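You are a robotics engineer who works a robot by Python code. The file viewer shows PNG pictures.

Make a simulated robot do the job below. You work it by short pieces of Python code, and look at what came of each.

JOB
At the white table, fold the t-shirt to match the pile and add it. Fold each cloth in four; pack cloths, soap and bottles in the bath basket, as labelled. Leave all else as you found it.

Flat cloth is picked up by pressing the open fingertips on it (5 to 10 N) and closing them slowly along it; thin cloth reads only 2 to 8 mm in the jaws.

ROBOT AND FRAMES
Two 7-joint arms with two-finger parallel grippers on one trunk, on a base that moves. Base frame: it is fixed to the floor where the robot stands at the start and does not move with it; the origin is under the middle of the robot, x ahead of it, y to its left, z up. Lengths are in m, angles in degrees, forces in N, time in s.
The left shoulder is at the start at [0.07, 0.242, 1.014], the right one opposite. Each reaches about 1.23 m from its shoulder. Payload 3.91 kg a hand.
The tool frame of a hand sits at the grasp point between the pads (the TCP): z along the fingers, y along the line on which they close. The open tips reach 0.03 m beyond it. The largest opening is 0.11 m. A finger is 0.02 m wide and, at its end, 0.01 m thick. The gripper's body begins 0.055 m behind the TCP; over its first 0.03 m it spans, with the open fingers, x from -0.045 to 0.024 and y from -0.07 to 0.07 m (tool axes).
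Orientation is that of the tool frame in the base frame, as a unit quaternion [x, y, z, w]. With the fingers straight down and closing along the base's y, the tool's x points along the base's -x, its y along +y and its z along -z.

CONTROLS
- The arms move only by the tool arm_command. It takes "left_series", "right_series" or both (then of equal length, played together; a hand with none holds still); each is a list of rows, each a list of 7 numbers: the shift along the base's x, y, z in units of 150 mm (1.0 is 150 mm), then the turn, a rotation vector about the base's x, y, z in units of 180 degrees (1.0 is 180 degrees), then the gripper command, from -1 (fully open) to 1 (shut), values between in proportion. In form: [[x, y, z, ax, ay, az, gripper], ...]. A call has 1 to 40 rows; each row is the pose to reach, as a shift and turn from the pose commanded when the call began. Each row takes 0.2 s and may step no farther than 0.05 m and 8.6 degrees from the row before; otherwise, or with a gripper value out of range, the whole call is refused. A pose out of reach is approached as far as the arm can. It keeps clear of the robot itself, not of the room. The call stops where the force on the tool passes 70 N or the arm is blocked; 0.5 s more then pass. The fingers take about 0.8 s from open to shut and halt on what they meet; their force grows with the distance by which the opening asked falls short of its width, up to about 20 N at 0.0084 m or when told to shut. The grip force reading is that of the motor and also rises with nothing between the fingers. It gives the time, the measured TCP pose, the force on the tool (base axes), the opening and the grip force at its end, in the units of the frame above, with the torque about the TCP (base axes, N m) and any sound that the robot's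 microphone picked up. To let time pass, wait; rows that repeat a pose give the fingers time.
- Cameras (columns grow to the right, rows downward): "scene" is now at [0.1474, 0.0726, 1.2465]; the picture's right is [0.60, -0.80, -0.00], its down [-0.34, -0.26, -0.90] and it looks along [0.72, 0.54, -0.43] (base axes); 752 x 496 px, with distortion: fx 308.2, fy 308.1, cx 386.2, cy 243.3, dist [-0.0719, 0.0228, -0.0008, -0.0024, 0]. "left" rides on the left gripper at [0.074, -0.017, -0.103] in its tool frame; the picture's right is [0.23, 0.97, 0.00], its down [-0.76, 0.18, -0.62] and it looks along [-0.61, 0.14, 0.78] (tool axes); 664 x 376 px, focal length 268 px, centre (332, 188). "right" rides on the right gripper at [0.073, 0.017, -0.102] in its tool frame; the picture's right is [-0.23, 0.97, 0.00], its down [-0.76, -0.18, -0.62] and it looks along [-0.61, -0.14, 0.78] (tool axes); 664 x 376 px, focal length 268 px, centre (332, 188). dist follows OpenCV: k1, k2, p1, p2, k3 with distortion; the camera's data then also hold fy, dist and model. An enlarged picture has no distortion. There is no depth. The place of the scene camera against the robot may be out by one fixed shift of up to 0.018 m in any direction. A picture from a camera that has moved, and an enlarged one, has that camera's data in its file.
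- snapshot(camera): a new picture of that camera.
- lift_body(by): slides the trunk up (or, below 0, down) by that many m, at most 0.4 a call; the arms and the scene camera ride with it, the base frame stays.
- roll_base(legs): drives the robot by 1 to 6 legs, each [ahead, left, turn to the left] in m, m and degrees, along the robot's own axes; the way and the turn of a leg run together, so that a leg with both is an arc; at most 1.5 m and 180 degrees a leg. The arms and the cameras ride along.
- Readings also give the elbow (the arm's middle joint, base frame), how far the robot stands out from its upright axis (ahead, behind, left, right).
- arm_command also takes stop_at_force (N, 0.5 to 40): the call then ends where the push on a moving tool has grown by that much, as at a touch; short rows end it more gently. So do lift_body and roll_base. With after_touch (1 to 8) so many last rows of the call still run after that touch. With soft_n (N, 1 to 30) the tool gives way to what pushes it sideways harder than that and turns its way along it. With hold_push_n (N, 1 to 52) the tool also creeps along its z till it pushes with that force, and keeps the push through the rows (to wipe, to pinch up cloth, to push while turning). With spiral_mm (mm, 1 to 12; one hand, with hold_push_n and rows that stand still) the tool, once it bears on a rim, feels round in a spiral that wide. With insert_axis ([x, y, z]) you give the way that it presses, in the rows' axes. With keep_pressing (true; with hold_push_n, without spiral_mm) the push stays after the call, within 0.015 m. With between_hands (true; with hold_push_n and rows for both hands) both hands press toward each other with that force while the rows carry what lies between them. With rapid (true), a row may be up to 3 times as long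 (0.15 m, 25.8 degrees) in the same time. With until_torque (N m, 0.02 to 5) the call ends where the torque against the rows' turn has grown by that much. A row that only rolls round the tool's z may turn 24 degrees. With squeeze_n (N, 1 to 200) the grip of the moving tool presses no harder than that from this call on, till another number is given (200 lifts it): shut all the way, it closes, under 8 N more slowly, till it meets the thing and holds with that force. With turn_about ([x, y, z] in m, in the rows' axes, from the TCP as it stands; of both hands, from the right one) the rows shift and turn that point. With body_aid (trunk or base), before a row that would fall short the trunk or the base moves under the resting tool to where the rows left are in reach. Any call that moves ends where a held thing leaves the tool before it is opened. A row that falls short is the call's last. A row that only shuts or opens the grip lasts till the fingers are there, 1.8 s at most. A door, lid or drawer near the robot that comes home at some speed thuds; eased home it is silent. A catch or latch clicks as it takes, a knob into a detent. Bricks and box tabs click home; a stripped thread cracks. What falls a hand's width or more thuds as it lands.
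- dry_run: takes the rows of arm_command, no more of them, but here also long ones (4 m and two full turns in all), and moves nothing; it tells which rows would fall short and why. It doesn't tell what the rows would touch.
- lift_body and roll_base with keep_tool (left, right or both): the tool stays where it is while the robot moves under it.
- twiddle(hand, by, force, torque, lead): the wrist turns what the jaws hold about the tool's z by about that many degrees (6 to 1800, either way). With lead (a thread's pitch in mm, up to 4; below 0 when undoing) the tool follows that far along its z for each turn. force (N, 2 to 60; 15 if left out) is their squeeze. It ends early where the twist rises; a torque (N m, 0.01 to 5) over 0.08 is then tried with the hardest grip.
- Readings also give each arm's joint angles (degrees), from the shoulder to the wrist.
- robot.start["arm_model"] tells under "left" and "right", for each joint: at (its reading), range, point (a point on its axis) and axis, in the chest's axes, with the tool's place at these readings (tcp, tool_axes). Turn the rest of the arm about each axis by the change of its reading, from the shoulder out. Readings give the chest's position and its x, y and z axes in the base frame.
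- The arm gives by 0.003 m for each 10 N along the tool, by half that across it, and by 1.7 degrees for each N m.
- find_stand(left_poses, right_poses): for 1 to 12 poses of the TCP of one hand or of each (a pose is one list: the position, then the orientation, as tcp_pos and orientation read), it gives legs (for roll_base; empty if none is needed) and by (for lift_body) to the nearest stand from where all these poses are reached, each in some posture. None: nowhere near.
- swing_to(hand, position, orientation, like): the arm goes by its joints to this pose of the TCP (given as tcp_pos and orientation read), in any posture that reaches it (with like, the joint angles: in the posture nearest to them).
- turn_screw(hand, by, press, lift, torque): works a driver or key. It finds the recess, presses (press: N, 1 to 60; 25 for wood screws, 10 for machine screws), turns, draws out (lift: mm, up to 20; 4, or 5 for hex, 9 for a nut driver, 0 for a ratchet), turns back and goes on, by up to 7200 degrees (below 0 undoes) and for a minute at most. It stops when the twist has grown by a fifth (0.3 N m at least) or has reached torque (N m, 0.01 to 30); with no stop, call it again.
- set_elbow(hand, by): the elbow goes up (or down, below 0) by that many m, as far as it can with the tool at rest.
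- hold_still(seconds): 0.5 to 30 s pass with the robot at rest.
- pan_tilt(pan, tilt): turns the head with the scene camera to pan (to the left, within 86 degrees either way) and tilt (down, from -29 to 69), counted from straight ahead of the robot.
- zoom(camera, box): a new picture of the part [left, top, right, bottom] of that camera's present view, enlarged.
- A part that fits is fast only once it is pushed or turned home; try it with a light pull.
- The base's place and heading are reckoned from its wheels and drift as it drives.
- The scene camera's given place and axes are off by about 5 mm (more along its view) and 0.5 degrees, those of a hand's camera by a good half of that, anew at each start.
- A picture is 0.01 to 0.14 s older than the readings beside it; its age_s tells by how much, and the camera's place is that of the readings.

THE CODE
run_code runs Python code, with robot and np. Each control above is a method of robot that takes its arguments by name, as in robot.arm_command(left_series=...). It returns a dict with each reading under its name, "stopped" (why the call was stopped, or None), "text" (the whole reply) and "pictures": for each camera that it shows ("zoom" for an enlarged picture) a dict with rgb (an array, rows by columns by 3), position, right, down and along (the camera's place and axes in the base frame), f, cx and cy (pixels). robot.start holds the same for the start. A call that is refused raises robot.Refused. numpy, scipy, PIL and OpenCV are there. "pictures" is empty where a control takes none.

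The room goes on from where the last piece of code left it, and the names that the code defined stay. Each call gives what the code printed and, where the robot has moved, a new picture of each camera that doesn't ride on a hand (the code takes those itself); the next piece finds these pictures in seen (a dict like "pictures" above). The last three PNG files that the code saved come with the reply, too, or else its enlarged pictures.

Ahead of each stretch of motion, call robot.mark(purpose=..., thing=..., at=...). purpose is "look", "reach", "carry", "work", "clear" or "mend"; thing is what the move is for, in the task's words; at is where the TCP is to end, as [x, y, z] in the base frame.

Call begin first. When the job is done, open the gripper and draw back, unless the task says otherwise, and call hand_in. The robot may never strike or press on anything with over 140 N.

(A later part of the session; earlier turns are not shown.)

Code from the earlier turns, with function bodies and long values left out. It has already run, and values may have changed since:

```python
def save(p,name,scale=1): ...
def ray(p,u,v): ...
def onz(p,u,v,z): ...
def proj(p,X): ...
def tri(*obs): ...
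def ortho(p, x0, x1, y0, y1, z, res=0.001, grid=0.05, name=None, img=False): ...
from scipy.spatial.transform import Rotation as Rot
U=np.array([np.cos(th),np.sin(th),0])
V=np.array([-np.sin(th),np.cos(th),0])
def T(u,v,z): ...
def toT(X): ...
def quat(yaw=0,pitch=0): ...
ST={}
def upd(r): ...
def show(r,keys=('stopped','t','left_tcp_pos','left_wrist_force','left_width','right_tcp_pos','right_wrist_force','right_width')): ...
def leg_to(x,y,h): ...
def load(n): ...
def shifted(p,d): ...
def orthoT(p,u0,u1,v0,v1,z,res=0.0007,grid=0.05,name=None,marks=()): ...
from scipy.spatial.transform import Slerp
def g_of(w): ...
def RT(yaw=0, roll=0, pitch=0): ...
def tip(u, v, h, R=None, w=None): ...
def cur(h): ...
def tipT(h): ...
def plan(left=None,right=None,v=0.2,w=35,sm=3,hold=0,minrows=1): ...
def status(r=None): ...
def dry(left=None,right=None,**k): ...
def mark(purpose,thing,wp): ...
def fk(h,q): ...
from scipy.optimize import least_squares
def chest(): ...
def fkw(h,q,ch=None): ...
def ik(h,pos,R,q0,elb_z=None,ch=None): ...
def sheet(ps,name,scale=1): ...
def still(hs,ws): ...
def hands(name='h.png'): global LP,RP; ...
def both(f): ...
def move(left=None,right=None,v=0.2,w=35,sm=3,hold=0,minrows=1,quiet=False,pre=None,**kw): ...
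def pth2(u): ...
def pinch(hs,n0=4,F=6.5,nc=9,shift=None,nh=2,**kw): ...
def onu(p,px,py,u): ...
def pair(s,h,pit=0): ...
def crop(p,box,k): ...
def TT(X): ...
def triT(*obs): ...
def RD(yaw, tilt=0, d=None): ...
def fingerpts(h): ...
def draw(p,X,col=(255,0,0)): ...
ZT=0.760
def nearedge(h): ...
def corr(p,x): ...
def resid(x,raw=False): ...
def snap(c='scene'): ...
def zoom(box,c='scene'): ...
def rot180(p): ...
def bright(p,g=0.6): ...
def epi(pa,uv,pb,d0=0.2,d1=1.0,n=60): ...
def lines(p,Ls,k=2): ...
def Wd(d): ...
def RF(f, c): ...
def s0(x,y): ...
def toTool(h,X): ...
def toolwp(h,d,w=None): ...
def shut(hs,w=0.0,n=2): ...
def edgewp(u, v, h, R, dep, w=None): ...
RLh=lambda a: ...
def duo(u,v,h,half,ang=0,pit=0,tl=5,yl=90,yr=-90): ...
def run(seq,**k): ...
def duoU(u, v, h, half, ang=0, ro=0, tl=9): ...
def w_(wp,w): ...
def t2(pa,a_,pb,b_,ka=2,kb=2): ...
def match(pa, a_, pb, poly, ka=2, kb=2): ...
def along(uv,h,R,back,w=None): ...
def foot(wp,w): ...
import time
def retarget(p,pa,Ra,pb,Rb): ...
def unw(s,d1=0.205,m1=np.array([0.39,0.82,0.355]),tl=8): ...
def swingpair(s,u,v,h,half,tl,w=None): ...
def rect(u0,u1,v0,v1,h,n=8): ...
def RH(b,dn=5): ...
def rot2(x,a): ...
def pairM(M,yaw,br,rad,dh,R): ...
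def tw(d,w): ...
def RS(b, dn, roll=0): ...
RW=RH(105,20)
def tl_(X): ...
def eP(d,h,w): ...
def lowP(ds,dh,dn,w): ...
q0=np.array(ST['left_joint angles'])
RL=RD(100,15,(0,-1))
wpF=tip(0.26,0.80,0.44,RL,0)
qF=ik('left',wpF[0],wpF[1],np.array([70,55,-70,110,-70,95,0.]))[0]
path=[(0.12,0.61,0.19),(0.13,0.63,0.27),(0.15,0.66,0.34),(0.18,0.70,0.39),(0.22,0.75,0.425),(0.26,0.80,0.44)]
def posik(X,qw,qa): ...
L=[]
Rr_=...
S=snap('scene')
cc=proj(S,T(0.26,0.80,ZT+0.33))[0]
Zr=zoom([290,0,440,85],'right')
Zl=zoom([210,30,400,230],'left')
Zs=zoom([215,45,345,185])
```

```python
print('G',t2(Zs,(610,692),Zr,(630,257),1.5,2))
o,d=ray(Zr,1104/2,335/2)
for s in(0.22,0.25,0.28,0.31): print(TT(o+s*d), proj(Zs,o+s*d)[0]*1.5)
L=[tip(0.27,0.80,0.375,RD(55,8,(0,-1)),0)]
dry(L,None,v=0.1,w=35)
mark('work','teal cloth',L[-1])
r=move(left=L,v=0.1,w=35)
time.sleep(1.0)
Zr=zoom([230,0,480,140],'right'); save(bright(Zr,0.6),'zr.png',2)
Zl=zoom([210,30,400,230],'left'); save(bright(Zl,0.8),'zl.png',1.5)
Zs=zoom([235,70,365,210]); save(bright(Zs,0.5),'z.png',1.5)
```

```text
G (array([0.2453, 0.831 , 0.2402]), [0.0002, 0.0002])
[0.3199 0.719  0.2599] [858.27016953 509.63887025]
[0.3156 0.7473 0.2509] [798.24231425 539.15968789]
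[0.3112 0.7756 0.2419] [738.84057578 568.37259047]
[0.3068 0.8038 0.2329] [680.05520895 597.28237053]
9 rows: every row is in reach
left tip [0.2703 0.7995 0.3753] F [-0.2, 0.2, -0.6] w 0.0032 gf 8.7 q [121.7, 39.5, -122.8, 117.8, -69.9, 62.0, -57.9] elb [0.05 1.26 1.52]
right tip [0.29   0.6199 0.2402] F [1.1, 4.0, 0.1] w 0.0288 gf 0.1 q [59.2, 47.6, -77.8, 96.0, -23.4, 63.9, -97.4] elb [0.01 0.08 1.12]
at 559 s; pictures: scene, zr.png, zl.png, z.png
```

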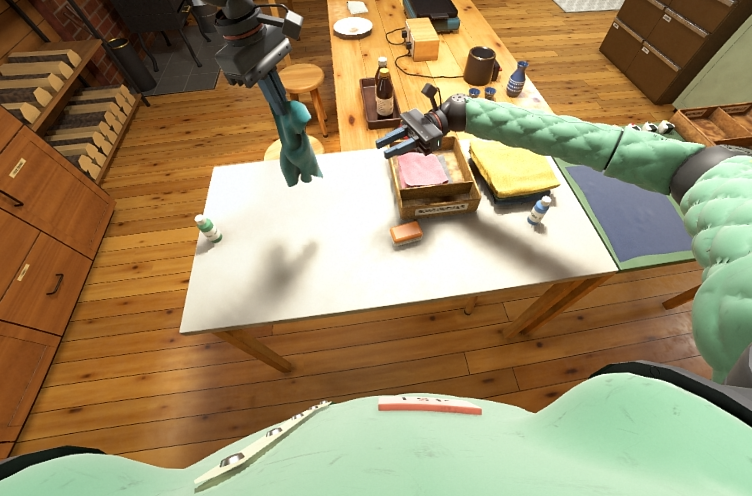

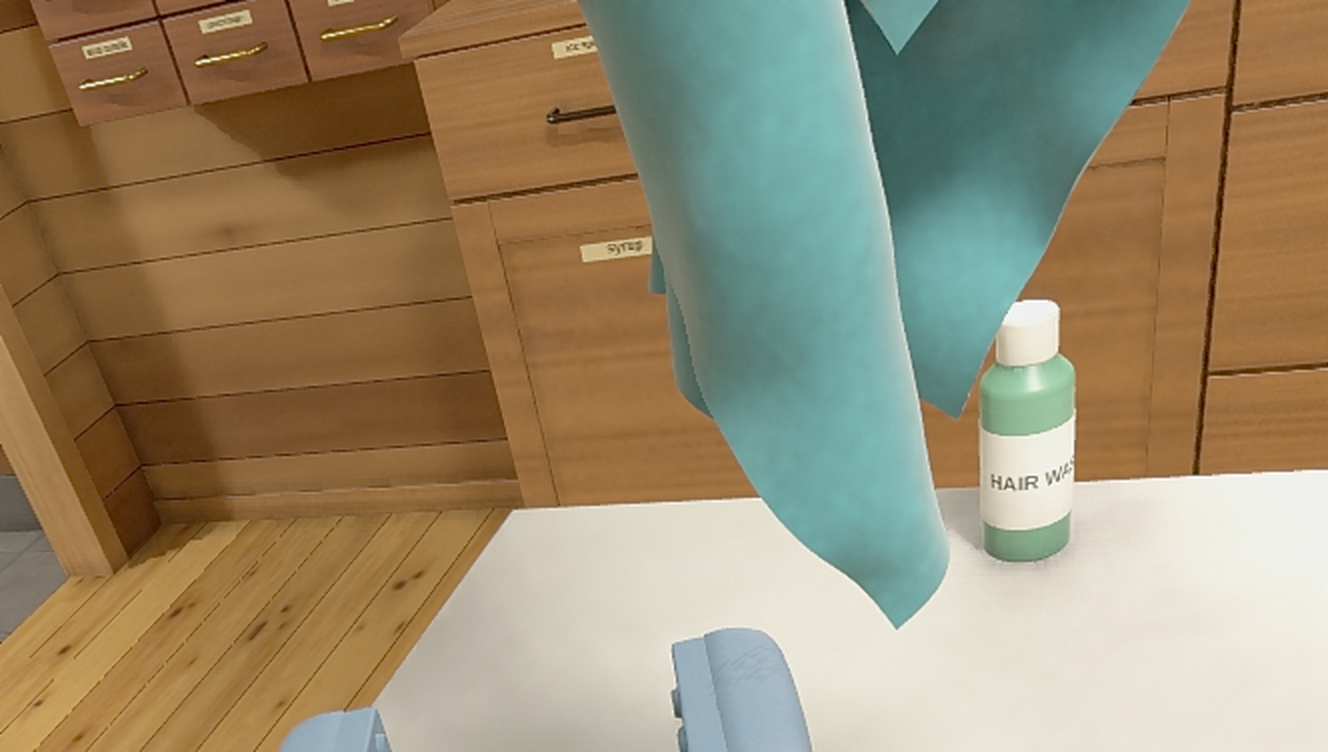

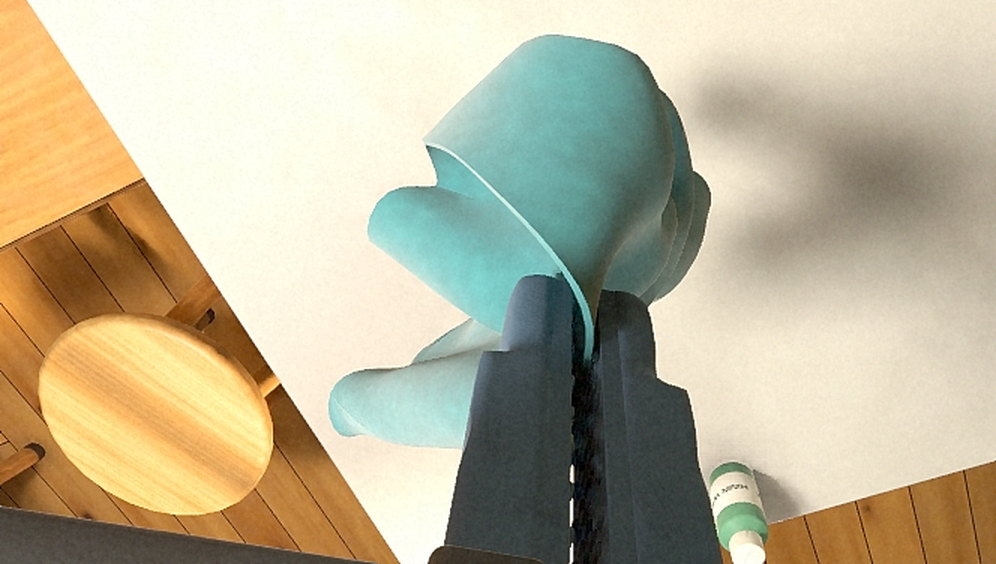

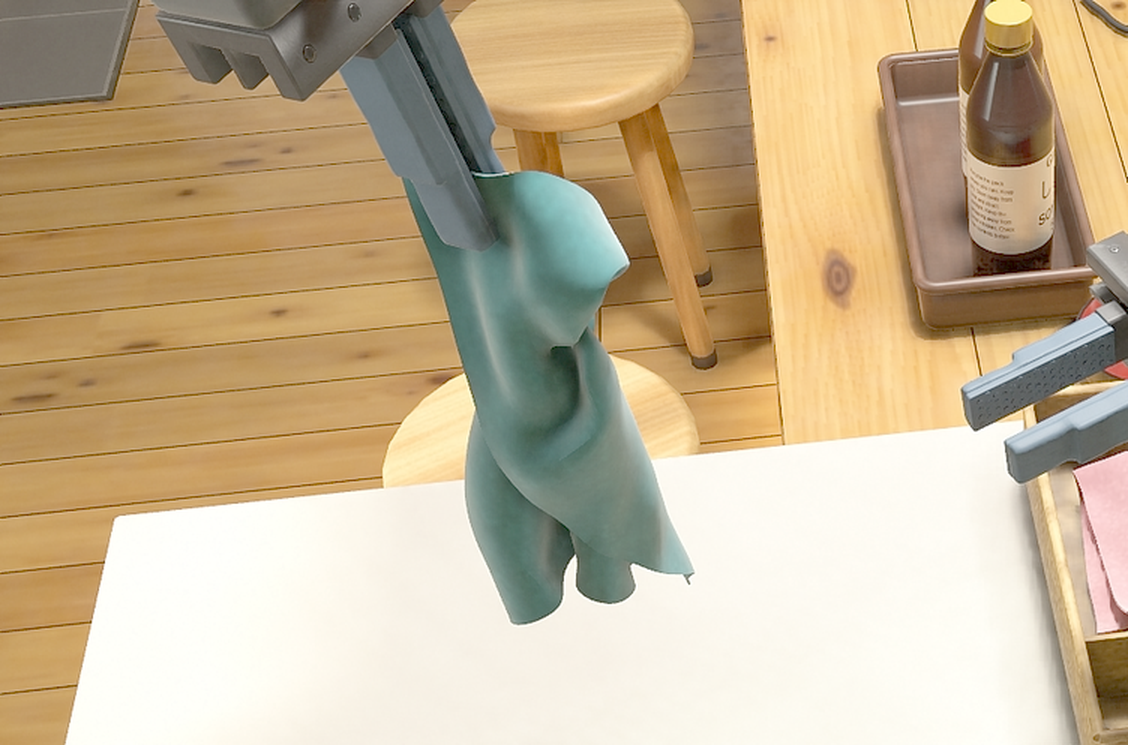

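```python
print('F',t2(Zs,(688,583),Zr,(897,628),1.5,2))
Zo=zoom([215,45,345,185])   # same box as before the turn, used only for its camera data
Rz=Rot.from_euler('z',-45,degrees=True)
Zo2=retarget(Zo,T(0.2604,0.7997,ZT+0.4397),Rot.identity(),T(0.2703,0.7995,ZT+0.3753),Rz)
print('G',t2(Zo2,(610,692),Zr,(960,418),1.5,2))
gd=[(960,418),(985,360),(1010,310),(1040,260),(1075,180),(1130,105),(1188,0)]
for a in [(592,660),(570,642),(545,628),(530,595),(500,545),(470,510),(445,480)]:
    print('G-D',a,match(Zo2,a,Zr,gd,1.5,2))
gf=[(960,418),(920,400),(800,370),(710,415),(680,385)]
for a in [(650,680),(690,668),(715,650)]:
    print('G-F',a,match(Zo2,a,Zr,[(960,418),(920,400),(700,300)],1.5,2))
fe=[(897,628),(850,580),(800,545),(760,495),(710,420),(690,350),(670,280)]
for a in [(685,575),(660,571),(635,563),(600,548),(570,530)]:
    print('F-E',a,match(Zs,a,Zr,fe,1.5,2))
save(snap('right'),'r.png',2)
```

```text
F (array([0.2947, 0.7665, 0.1671]), [0.0, 0.0])
G (array([0.2914, 0.8321, 0.1749]), [0.0067, 0.0067])
G-D (592, 660) (array([0.2973, 0.8266, 0.1817]), np.float64(0.0014), array([960., 418.]))
G-D (570, 642) (array([0.3021, 0.8298, 0.1912]), np.float64(0.0), array([981., 369.]))
G-D (545, 628) (array([0.3071, 0.8353, 0.2004]), np.float64(0.0001), array([1009.,  313.]))
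G-D (530, 595) (array([0.314 , 0.8321, 0.2122]), np.float64(0.0), array([1042.,  256.]))
G-D (500, 545) (array([0.3245, 0.8303, 0.2314]), np.float64(0.0001), array([1099.,  147.]))
G-D (470, 510) (array([0.3339, 0.8315, 0.2451]), np.float64(0.0001), array([1158.,   54.]))
G-D (445, 480) (array([0.3399, 0.8319, 0.2545]), np.float64(0.0048), array([1188.,    0.]))
G-F (650, 680) (array([0.2426, 0.8345, 0.2086]), np.float64(0.0002), array([711., 305.]))
G-F (690, 668) (array([0.2391, 0.8225, 0.2108]), np.float64(0.0113), array([700., 300.]))
G-F (715, 650) (array([0.24  , 0.8113, 0.213 ]), np.float64(0.0178), array([700., 300.]))
F-E (685, 575) (array([0.2743, 0.7635, 0.193 ]), np.float64(0.0), array([781., 521.]))
F-E (660, 571) (array([0.2604, 0.7714, 0.211 ]), np.float64(0.0), array([709., 416.]))
F-E (635, 563) (array([0.2554, 0.7799, 0.2223]), np.float64(0.0), array([687., 341.]))
F-E (600, 548) (array([0.2521, 0.7908, 0.2326]), np.float64(0.006), array([670., 280.]))
F-E (570, 530) (array([0.2536, 0.7988, 0.2353]), np.float64(0.0187), array([670., 280.]))
at 559 s; pictures: r.png
```

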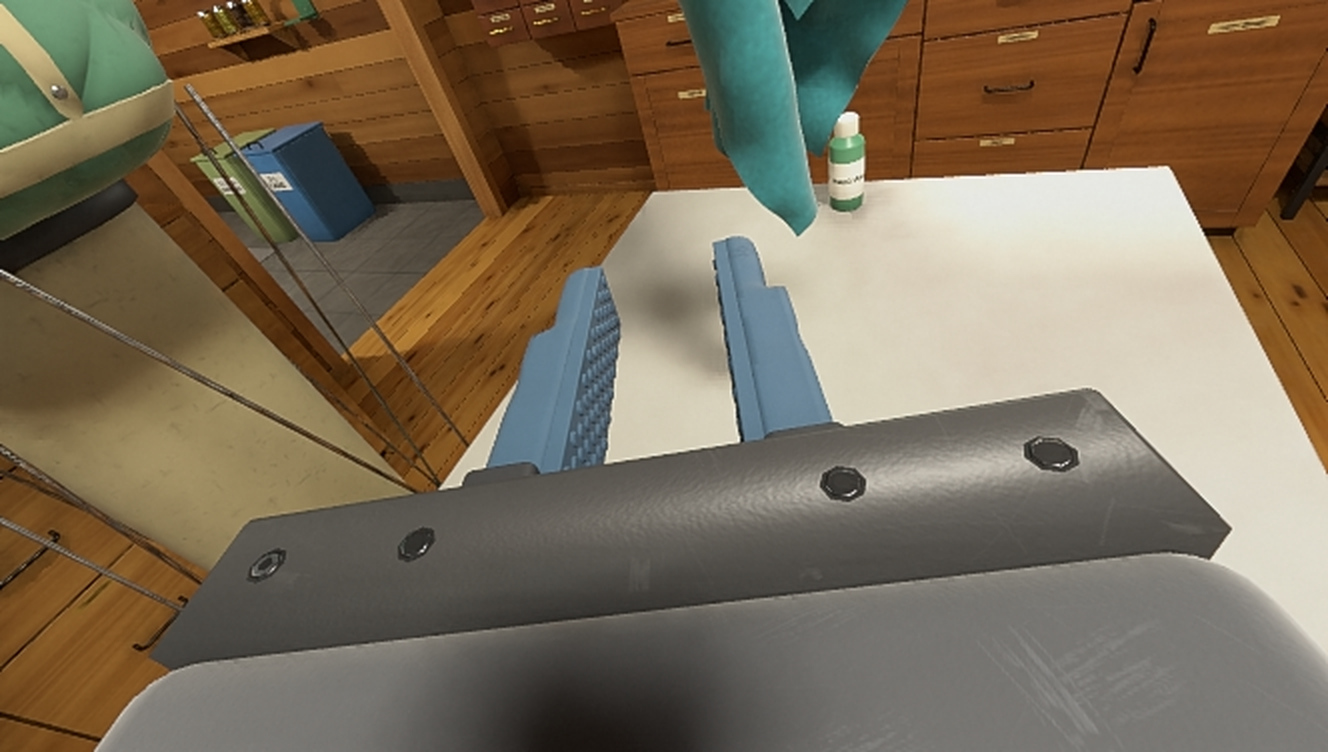

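```python
L=[tip(0.27,0.80,0.45,RD(-5,5,(0,-1)),0)]
RG=RH(120,-16)
Rr_=[along((0.308,0.797),0.268,RG,0.075,0.032)]
dry(L,Rr_,v=0.12,w=30)
mark('reach','teal cloth',Rr_[-1])
r=move(L,Rr_,v=0.12,w=30)
time.sleep(1.5)
Zr=zoom([210,20,470,200],'right'); save(bright(Zr,0.6),'zr.png',2)
Zs=zoom([250,80,370,190]); save(bright(Zs,0.5),'z.png',1.5)
```

```text
13 rows: every row is in reach
left tip [0.2699 0.8006 0.4498] F [-0.7, -0.3, -0.9] w 0.0032 gf 8.9 q [121.0, 41.1, -112.8, 116.4, -68.4, 73.7, -116.1] elb [0.05 1.27 1.52]
right tip [0.3444 0.7364 0.2475] F [1.7, 4.5, -0.4] w 0.0317 gf 0.1 q [55.4, 29.0, -73.4, 77.6, -10.5, 77.2, -102.9] elb [0.08 0.22 1.04]
at 563 s; pictures: scene, zr.png, z.png
```

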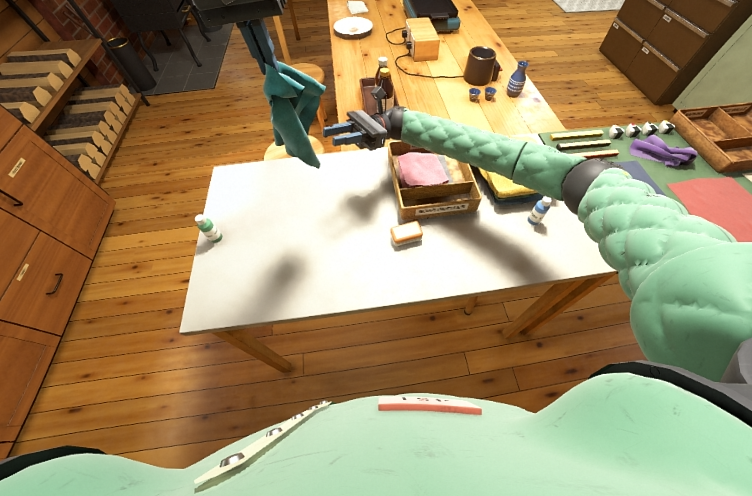

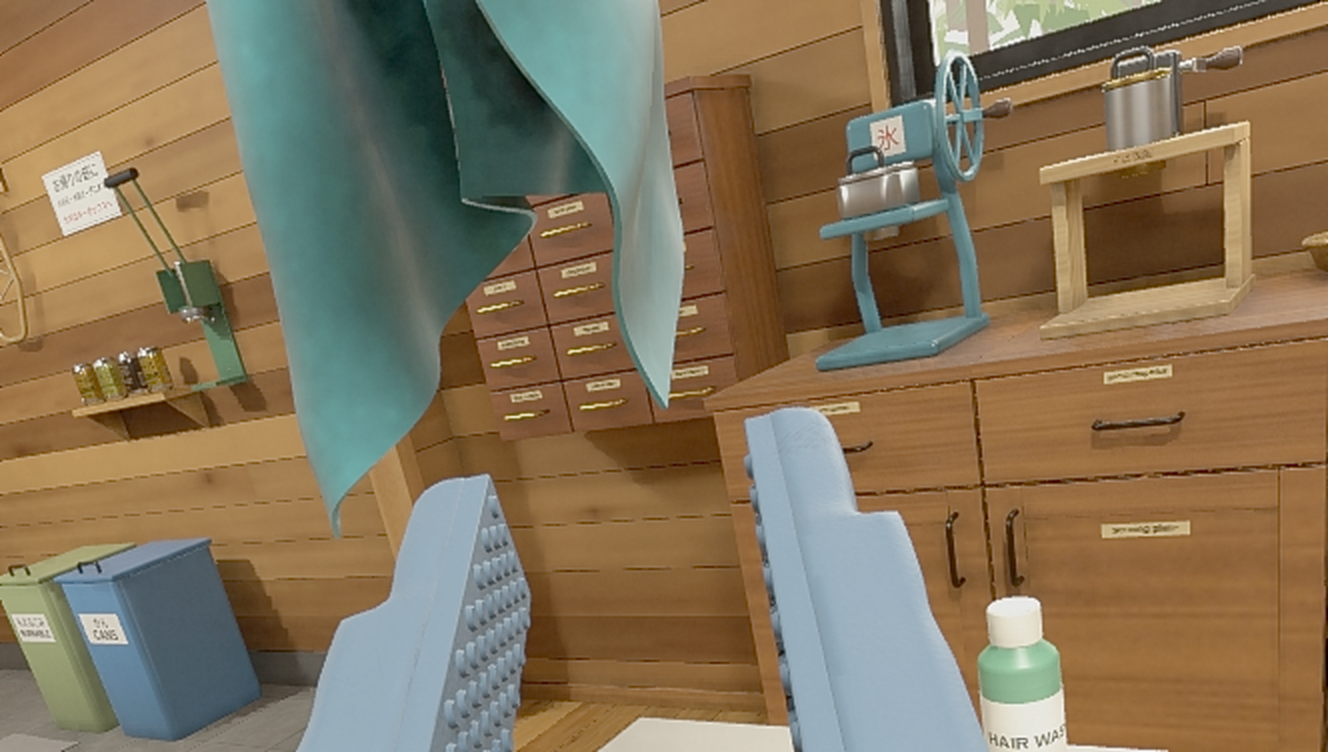

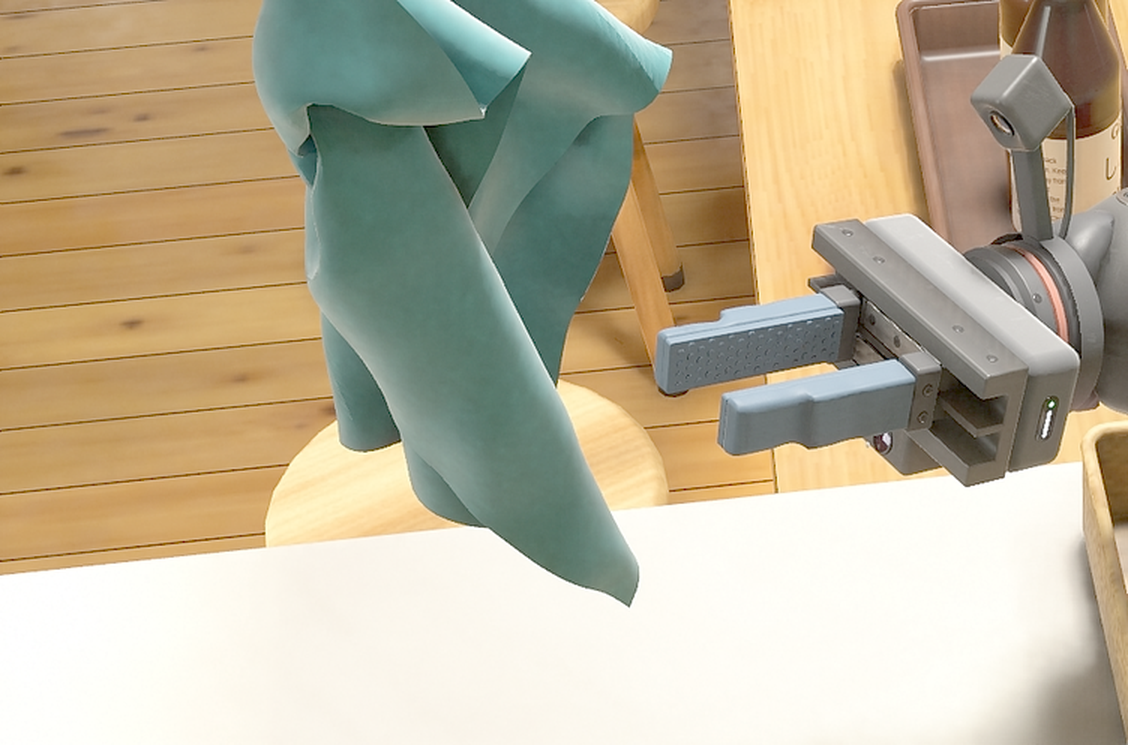

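```python
def tr_(X): return toTool('right',T(X[0],X[1],ZT+X[2]))
X,e=t2(Zs,(630,606),Zr,(337,537),1.5,2); print('F',X,e,tr_(X))
gd=[(664,407),(640,370),(620,320),(613,270),(614,220),(603,175),(575,130),(530,80),(495,30),(480,0)]
for a in [(556,378),(563,340),(575,312),(590,285),(605,250),(618,215),(629,180),(633,130)]:
    m=match(Zs,a,Zr,gd,1.5,2);print('G-D',a,m,tr_(m[0]))
p,R=cur('right')
for a in [(664,407),(675,340),(685,250),(675,150)]:
    o,d=ray(Zr,a[0]/2,a[1]/2); ol=R.inv().apply(o-p)-[0,0,.03]; dl=R.inv().apply(d)
    print(a,[ ((ol+dl*(z-ol[2])/dl[2]).round(4).tolist(), (proj(Zs,p+R.apply(ol+dl*(z-ol[2])/dl[2]+[0,0,.03]))[0]*1.5).round().tolist()) for z in (0.06,0.07,0.08,0.09)])
```

```text
F [0.2516 0.7629 0.2413] [0.0005, 0.0005] [-0.025  -0.0671  0.065 ]
G-D (556, 378) (array([0.3208, 0.778 , 0.279 ]), np.float64(0.0), array([613., 270.])) [0.0169 0.0005 0.0547]
G-D (563, 340) (array([0.326 , 0.7732, 0.2894]), np.float64(0.0), array([608., 197.])) [0.0288 0.0027 0.0512]
G-D (575, 312) (array([0.3268, 0.7672, 0.2989]), np.float64(0.0), array([575., 130.])) [0.0395 0.0004 0.0484]
G-D (590, 285) (array([0.3235, 0.7599, 0.3106]), np.float64(0.0), array([507.,  47.])) [ 0.052  -0.006   0.0472]
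G-D (605, 250) (array([0.3279, 0.7528, 0.317 ]), np.float64(0.0044), array([480.,   0.])) [ 0.0605 -0.0057  0.041 ]
G-D (618, 215) (array([0.3355, 0.7466, 0.3187]), np.float64(0.0127), array([480.,   0.])) [ 0.0647 -0.0022  0.0327]
G-D (629, 180) (array([0.3427, 0.7411, 0.3207]), np.float64(0.0212), array([480.,   0.])) [0.0689 0.0013 0.0252]
G-D (633, 130) (array([0.3502, 0.7364, 0.325 ]), np.float64(0.0344), array([480.,   0.])) [0.0752 0.0054 0.0189]
(664, 407) [([-0.0104, 0.0034, 0.06], [536.0, 449.0]), ([-0.0148, 0.0027, 0.07], [510.0, 467.0]), ([-0.0192, 0.002, 0.08], [484.0, 485.0]), ([-0.0236, 0.0013, 0.09], [458.0, 503.0])]
(675, 340) [([0.0012, 0.0078, 0.06], [530.0, 412.0]), ([-0.0026, 0.0073, 0.07], [504.0, 428.0]), ([-0.0063, 0.0069, 0.08], [477.0, 444.0]), ([-0.0101, 0.0064, 0.09], [450.0, 460.0])]
(685, 250) [([0.0157, 0.0125, 0.06], [524.0, 365.0]), ([0.0127, 0.0123, 0.07], [496.0, 379.0]), ([0.0096, 0.0121, 0.08], [469.0, 393.0]), ([0.0066, 0.0118, 0.09], [441.0, 407.0])]
(675, 150) [([0.031, 0.014, 0.06], [522.0, 321.0]), ([0.0287, 0.0138, 0.07], [494.0, 332.0]), ([0.0265, 0.0137, 0.08], [466.0, 343.0]), ([0.0243, 0.0136, 0.09], [438.0, 355.0])]
at 563 s; pictures: none, as the robot has not moved
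```

```python
p,R=cur('right'); Rn=R*Rot.from_euler('y',8,degrees=True)
def rtip(d,Rn,w): 
    X=p+R.apply(np.array(d)+[0,0,0.03]); return (X-0.03*Rn.apply([0,0,1]),Rn,w)
Rr_=[rtip([0.002,0.005,0.045],Rn,0.032),rtip([0.009,0.005,0.085],Rn,0.032)]
r=move(right=Rr_,v=0.07,w=20,sm=2)
Zr=zoom([210,20,470,200],'right'); save(bright(Zr,0.6),'zr.png',2)
Zs=zoom([250,80,370,190]); save(bright(Zs,0.5),'z.png',1.5)
```

```text
left tip [0.2695 0.8009 0.4499] F [-0.5, 0.1, -0.5] w 0.0032 gf 8.6 q [121.0, 41.1, -112.7, 116.4, -68.4, 74.0, -116.3] elb [0.05 1.27 1.52]
right tip [0.3091 0.8062 0.2805] F [2.0, 4.1, 0.0] w 0.0317 gf 0.1 q [52.4, 24.9, -71.2, 82.3, -6.7, 71.5, -103.5] elb [0.07 0.26 1.01]
at 566 s; pictures: scene, zr.png, z.png
```

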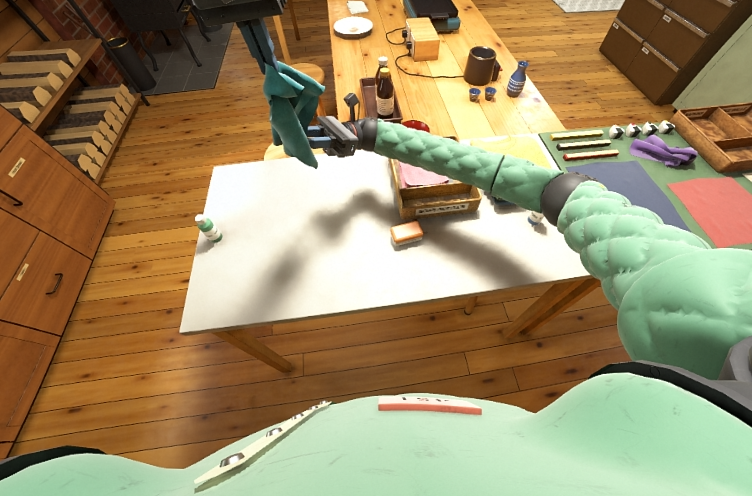

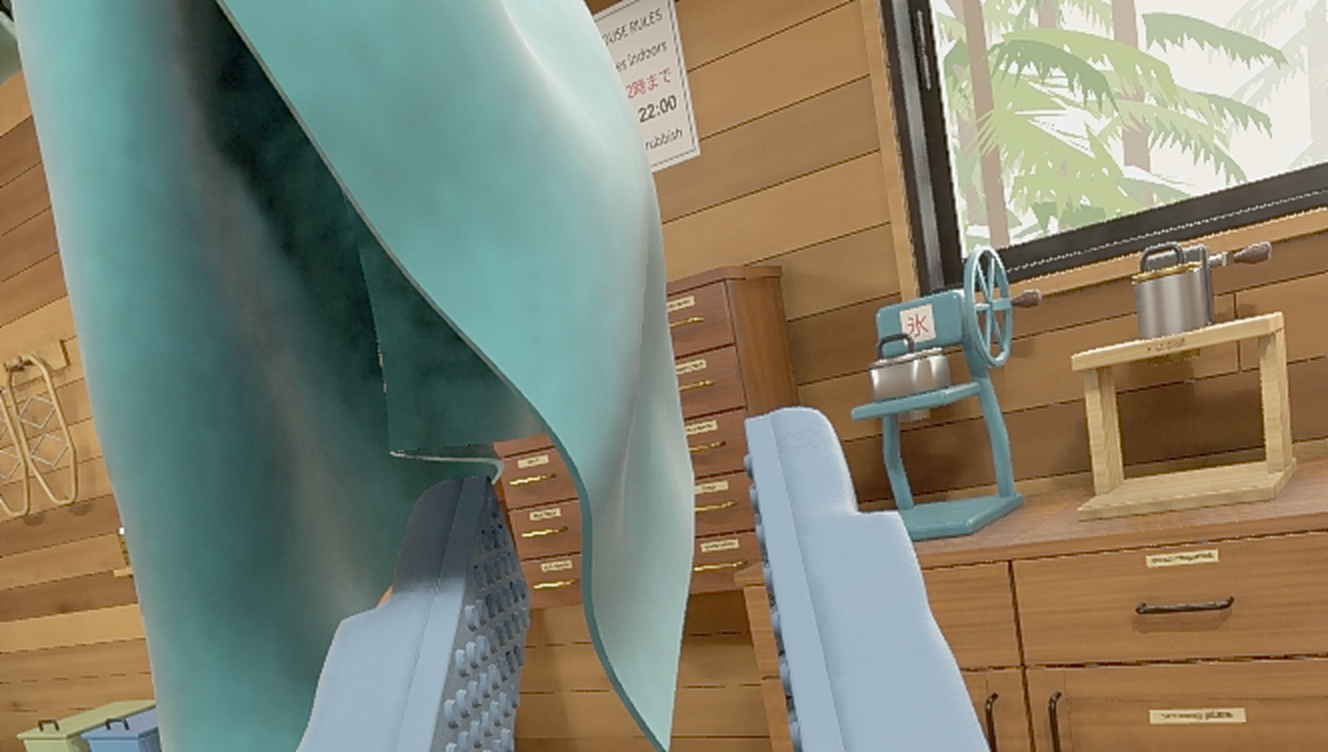

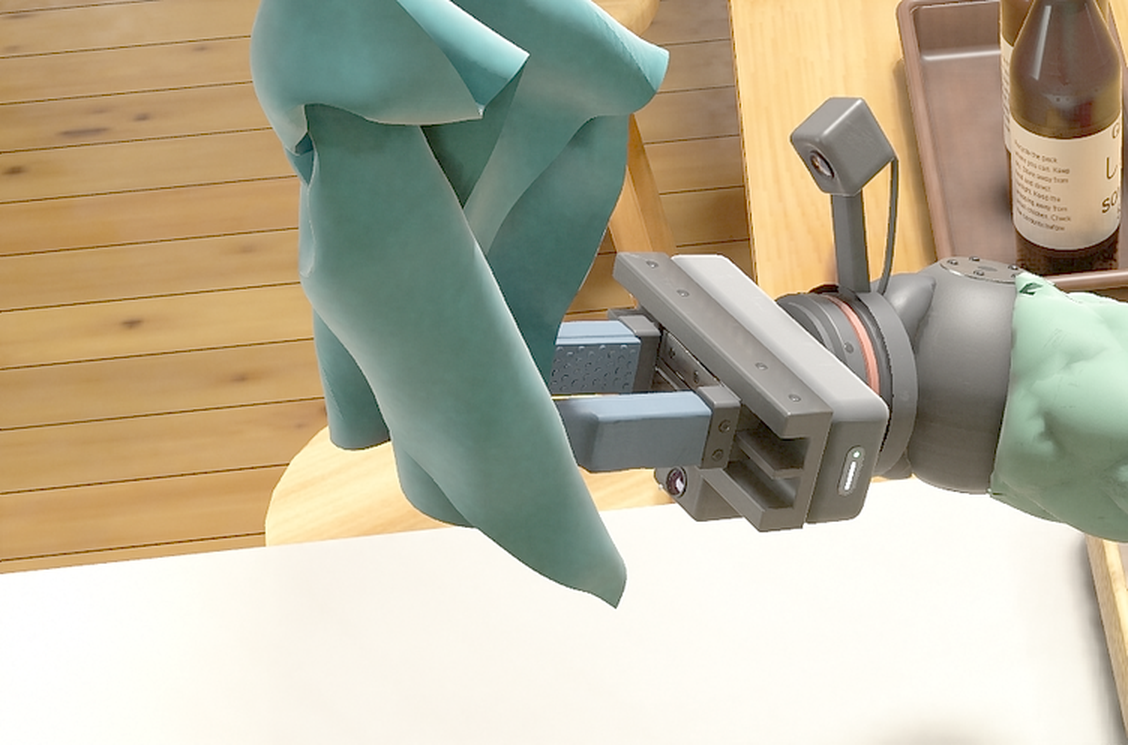

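```python
Zr2=zoom([230,90,450,260],'right'); save(bright(Zr2,0.6),'zr.png',2)
p,R=cur('right')
gd=[(667,752),(625,705),(597,650),(586,590),(586,510),(570,460),(530,400),(460,335),(400,265),(340,180)]
for a in [(552,385),(556,350),(563,328),(578,295),(600,245)]:
    m=match(Zs,a,Zr,gd,1.5,2);print('G-D',a,m,tr_(m[0]))
o,d=ray(Zr,667/2,752/2); ol=R.inv().apply(o-p)-[0,0,.03]; dl=R.inv().apply(d)
print([(ol+dl*(z-ol[2])/dl[2]).round(4).tolist() for z in(-0.03,-0.025,-0.02)])
```

```text
G-D (552, 385) (array([0.3203, 0.7804, 0.2763]), np.float64(0.0001), array([588., 599.])) [ 0.0076 -0.0032 -0.0272]
G-D (556, 350) (array([0.3254, 0.7768, 0.2858]), np.float64(0.0001), array([586., 514.])) [ 0.0186 -0.0006 -0.0285]
G-D (563, 328) (array([0.3275, 0.7731, 0.2923]), np.float64(0.0), array([566., 454.])) [ 0.0263 -0.0006 -0.0297]
G-D (578, 295) (array([0.3233, 0.7649, 0.307 ]), np.float64(0.0), array([442., 313.])) [ 0.0418 -0.0083 -0.0282]
G-D (600, 245) (array([0.3272, 0.7544, 0.319 ]), np.float64(0.004), array([340., 180.])) [ 0.0572 -0.0102 -0.0334]
[[-0.014, 0.001, -0.03], [-0.0183, 0.0003, -0.025], [-0.0226, -0.0005, -0.02]]
at 566 s; pictures: zr.png
```

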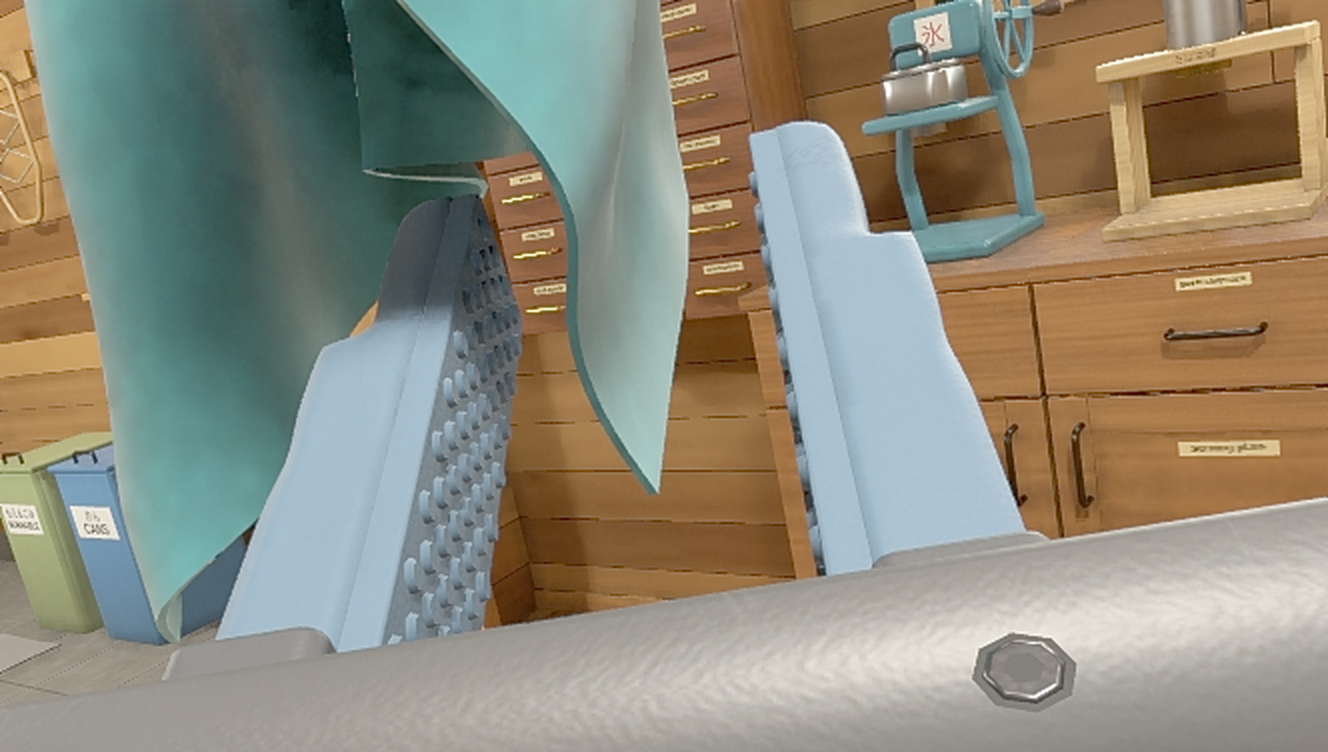

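```python
r=shut(['right'],0.0,2)
Zr2=zoom([230,90,450,260],'right'); save(bright(Zr2,0.6),'zr.png',1.5)
pl,Rl=cur('left'); RLe=RH(-108,5); sl=Slerp([0,1],Rot.concatenate([Rl,RLe]))
pr,Rr=cur('right'); RRe=RH(72,80); sr=Slerp([0,1],Rot.concatenate([Rr,RRe]))
L=[tip(0.275,0.895,0.42,sl(0.10),0),tip(0.28,0.925,0.41,sl(0.18),0.032),tip(0.31,1.0,0.33,sl(0.68),0.03),tip(0.33,1.0,0.24,RLe,0.03)]
Rr_=[tip(0.30,0.795,0.325,sr(0.27),0),tip(0.297,0.79,0.345,sr(0.38),0),tip(0.285,0.795,0.42,sr(0.75),0),tip(0.27,0.80,0.45,RRe,0)]
dry(L,Rr_,v=0.14,w=38)
```

```text
left tip [0.2695 0.8009 0.4499] F [-0.5, 0.0, -0.6] w 0.0032 gf 8.8 q [121.0, 41.1, -112.7, 116.4, -68.4, 74.0, -116.3] elb [0.05 1.27 1.52]
right tip [0.3092 0.8065 0.2798] F [1.9, 4.2, 0.1] w 0.0022 gf 20.2 q [52.3, 24.9, -71.2, 82.2, -6.7, 71.5, -103.5] elb [0.07 0.26 1.01]
20 rows: every row is in reach
at 567 s; pictures: scene, zr.png
```

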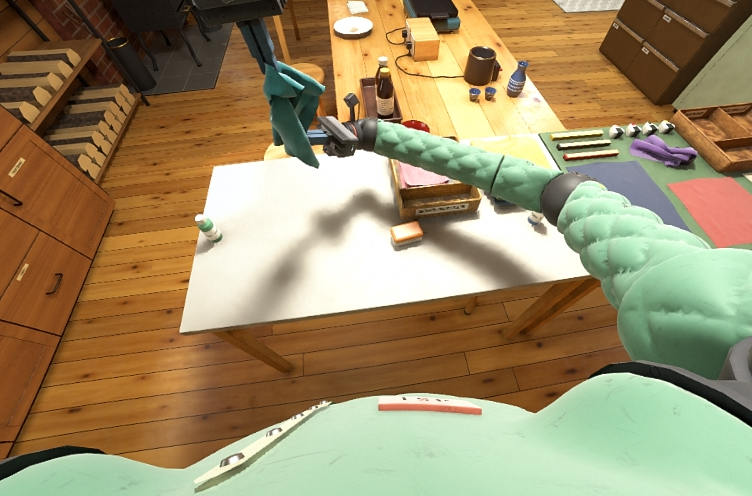

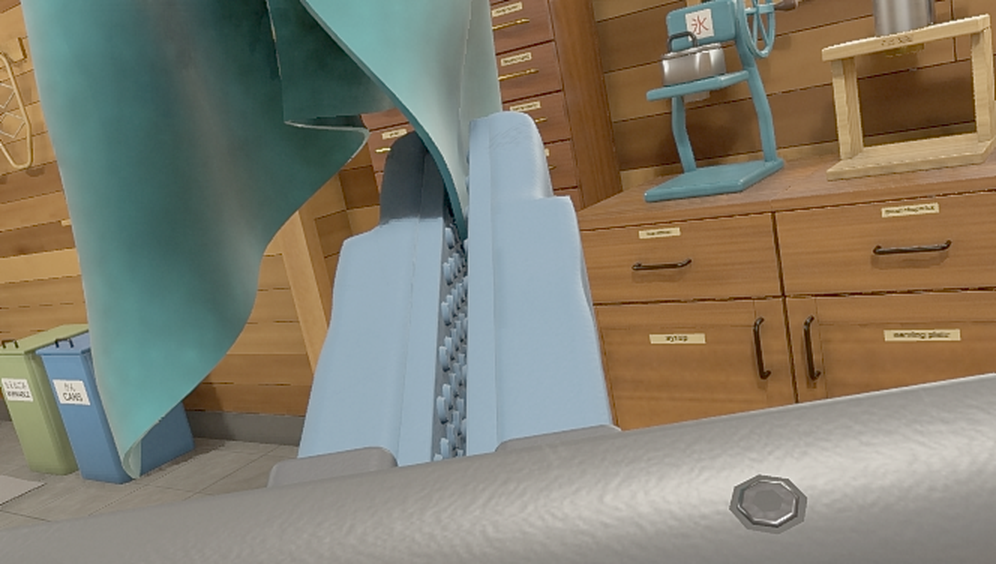

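```python
mark('work','teal cloth',Rr_[-1])
r=move(L,Rr_,v=0.14,w=38)
time.sleep(2.0)
hands('h.png')
Zs=zoom([215,50,385,230]); save(bright(Zs,0.55),'z.png',1.5)
```

```text
left tip [0.3301 0.9995 0.239 ] F [-0.2, 0.3, -0.8] w 0.0313 gf 0.1 q [85.3, 57.7, -114.8, 85.0, -0.1, 78.5, -118.7] elb [-0.01  1.38  1.27]
right tip [0.2702 0.7995 0.4506] F [-0.4, 1.8, 1.3] w 0.0022 gf 20.3 q [137.8, 10.8, -131.5, 109.1, -45.0, 45.7, -7.2] elb [0.04 0.38 1.69]
at 574 s; pictures: scene, h.png, z.png
```

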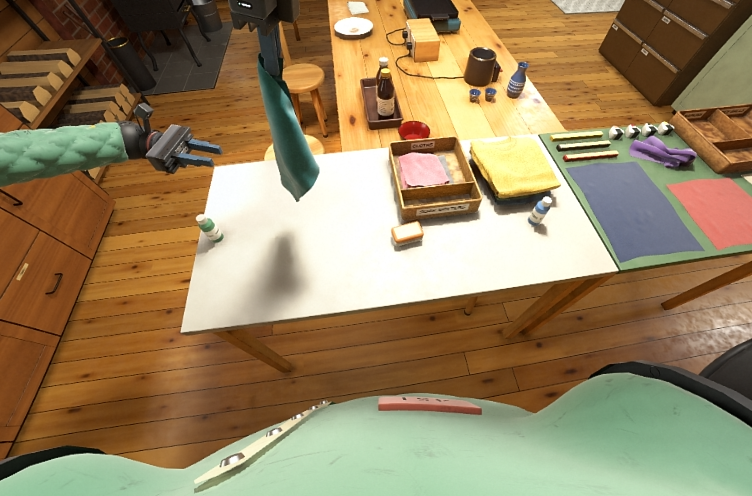

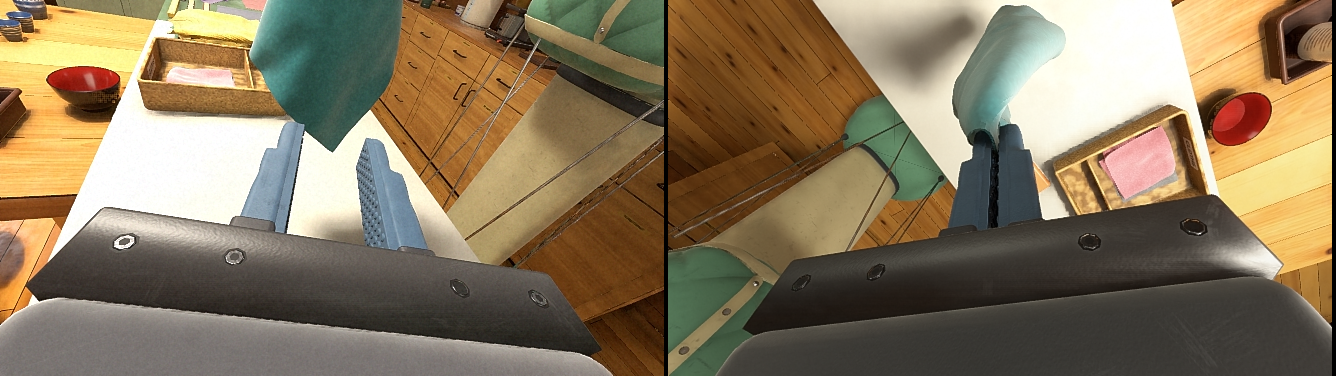

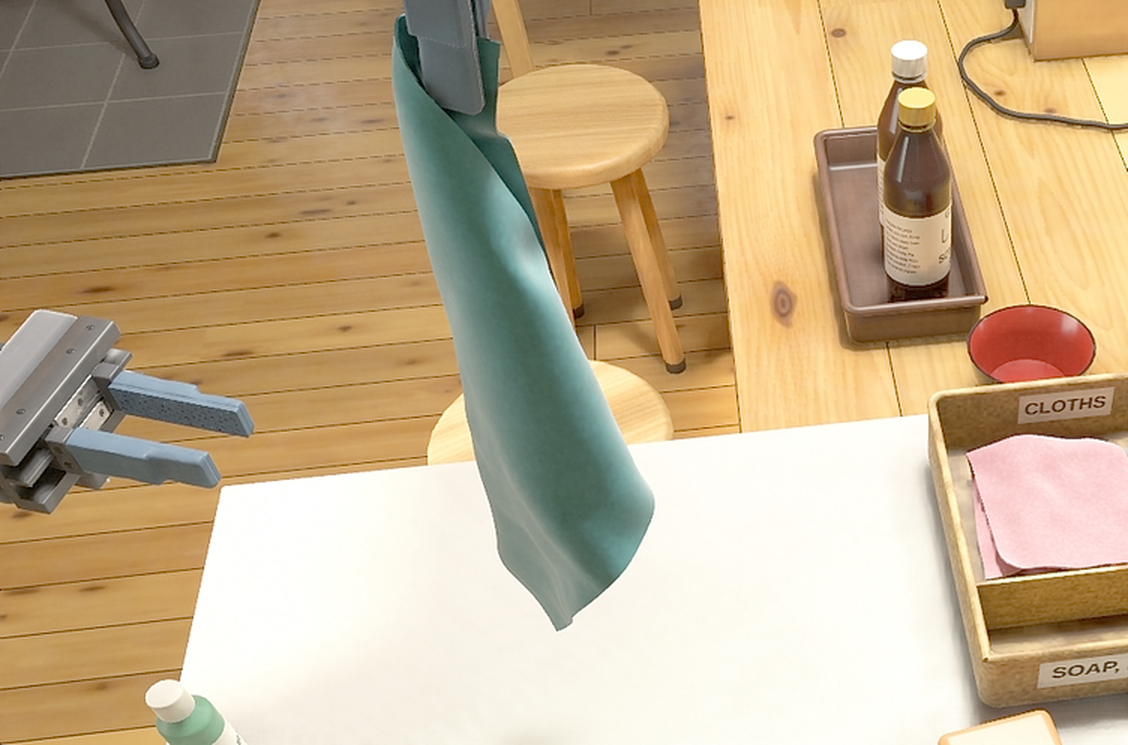

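```python
print([l for l in r['text'].split('\n') if 'allow' in l])
Zr=zoom([250,0,430,170],'right'); save(bright(Zr,0.8),'zr.png',2)
Zl=zoom([200,0,460,160],'left'); save(bright(Zl,0.5),'zl.png',1.5)
Zs=zoom([240,45,310,115]); save(bright(Zs,0.45),'z.png',1.5)
```

```text
["left joints allow a turn about the tool's z of: [60.0, -300.0]", "right joints allow a turn about the tool's z of: [200.0, -180.0]"]
at 578 s; pictures: zr.png, zl.png, z.png
```

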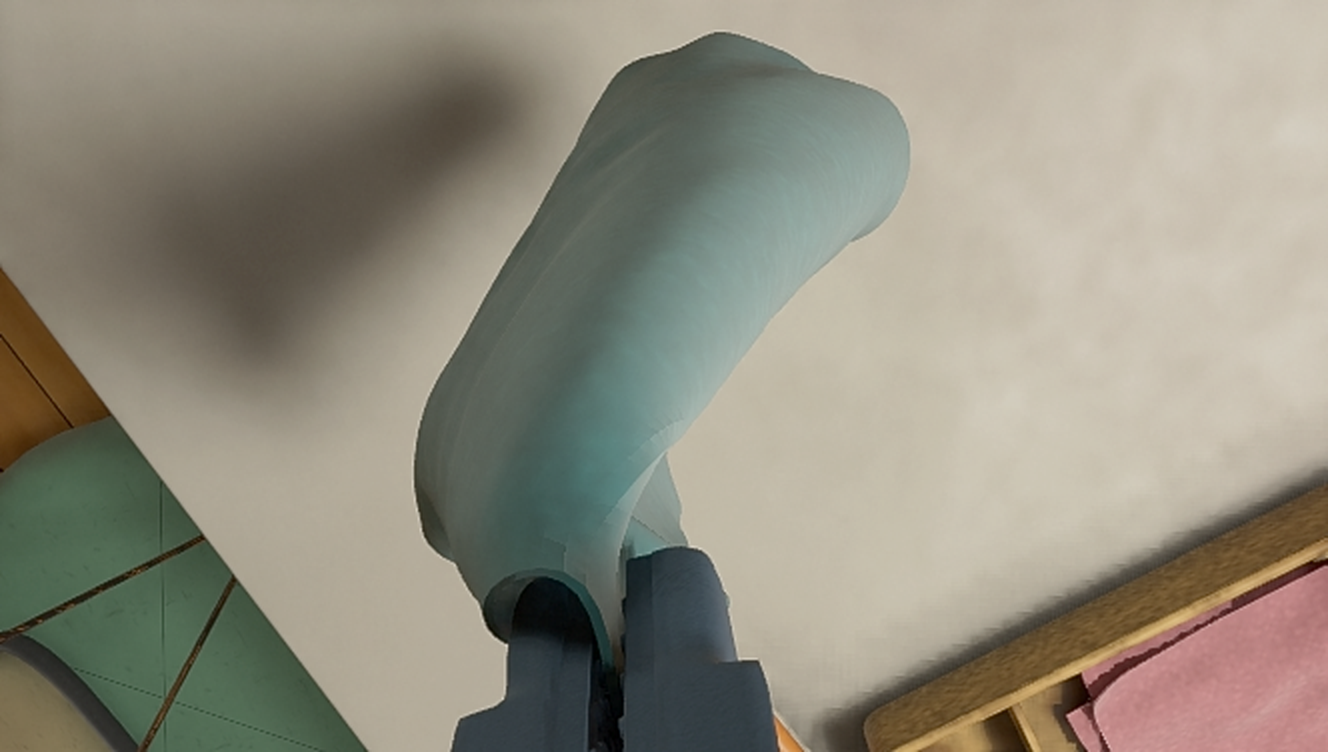

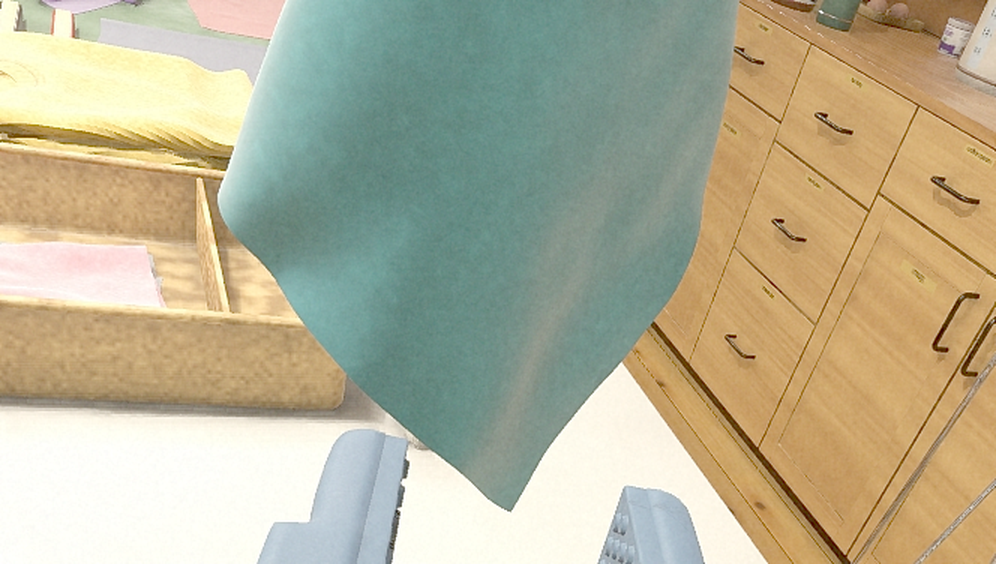

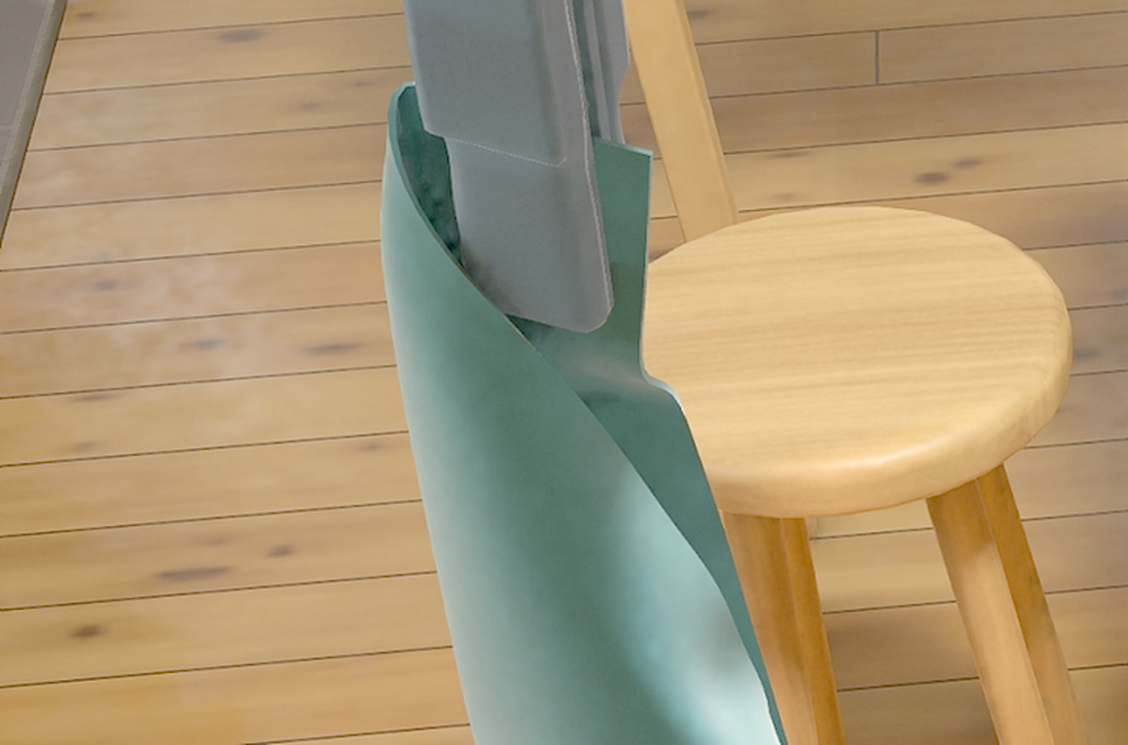

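```python
Rr_=[tip(0.27,0.80,0.45,RD(-215,6,(0,1)),0)]
dry(None,Rr_,w=38)
mark('work','teal cloth',Rr_[-1])
r=move(right=Rr_,w=38)
print([l for l in r['text'].split('\n') if 'allow' in l])
time.sleep(1.5)
Zl=zoom([200,0,460,160],'left'); save(bright(Zl,0.5),'zl.png',2)
Zs=zoom([240,100,360,220]); save(bright(Zs,0.5),'z.png',1.5)
Zr=zoom([220,0,440,170],'right'); save(bright(Zr,0.8),'zr.png',1.5)
```

```text
17 rows: every row is in reach
left tip [0.3302 0.9995 0.2393] F [-0.3, -0.2, -0.9] w 0.0313 gf 0.1 q [85.4, 57.8, -114.8, 85.1, -0.1, 78.4, -118.6] elb [-0.02  1.38  1.27]
right tip [0.27   0.799  0.4492] F [-0.2, 2.1, 1.8] w 0.0022 gf 19.6 q [138.3, 8.5, -132.6, 106.7, -40.4, 49.8, 97.0] elb [0.04 0.4  1.7 ]
["right joints allow a turn about the tool's z of: [90.0, -290.0]"]
at 585 s; pictures: scene, zl.png, z.png, zr.png
```

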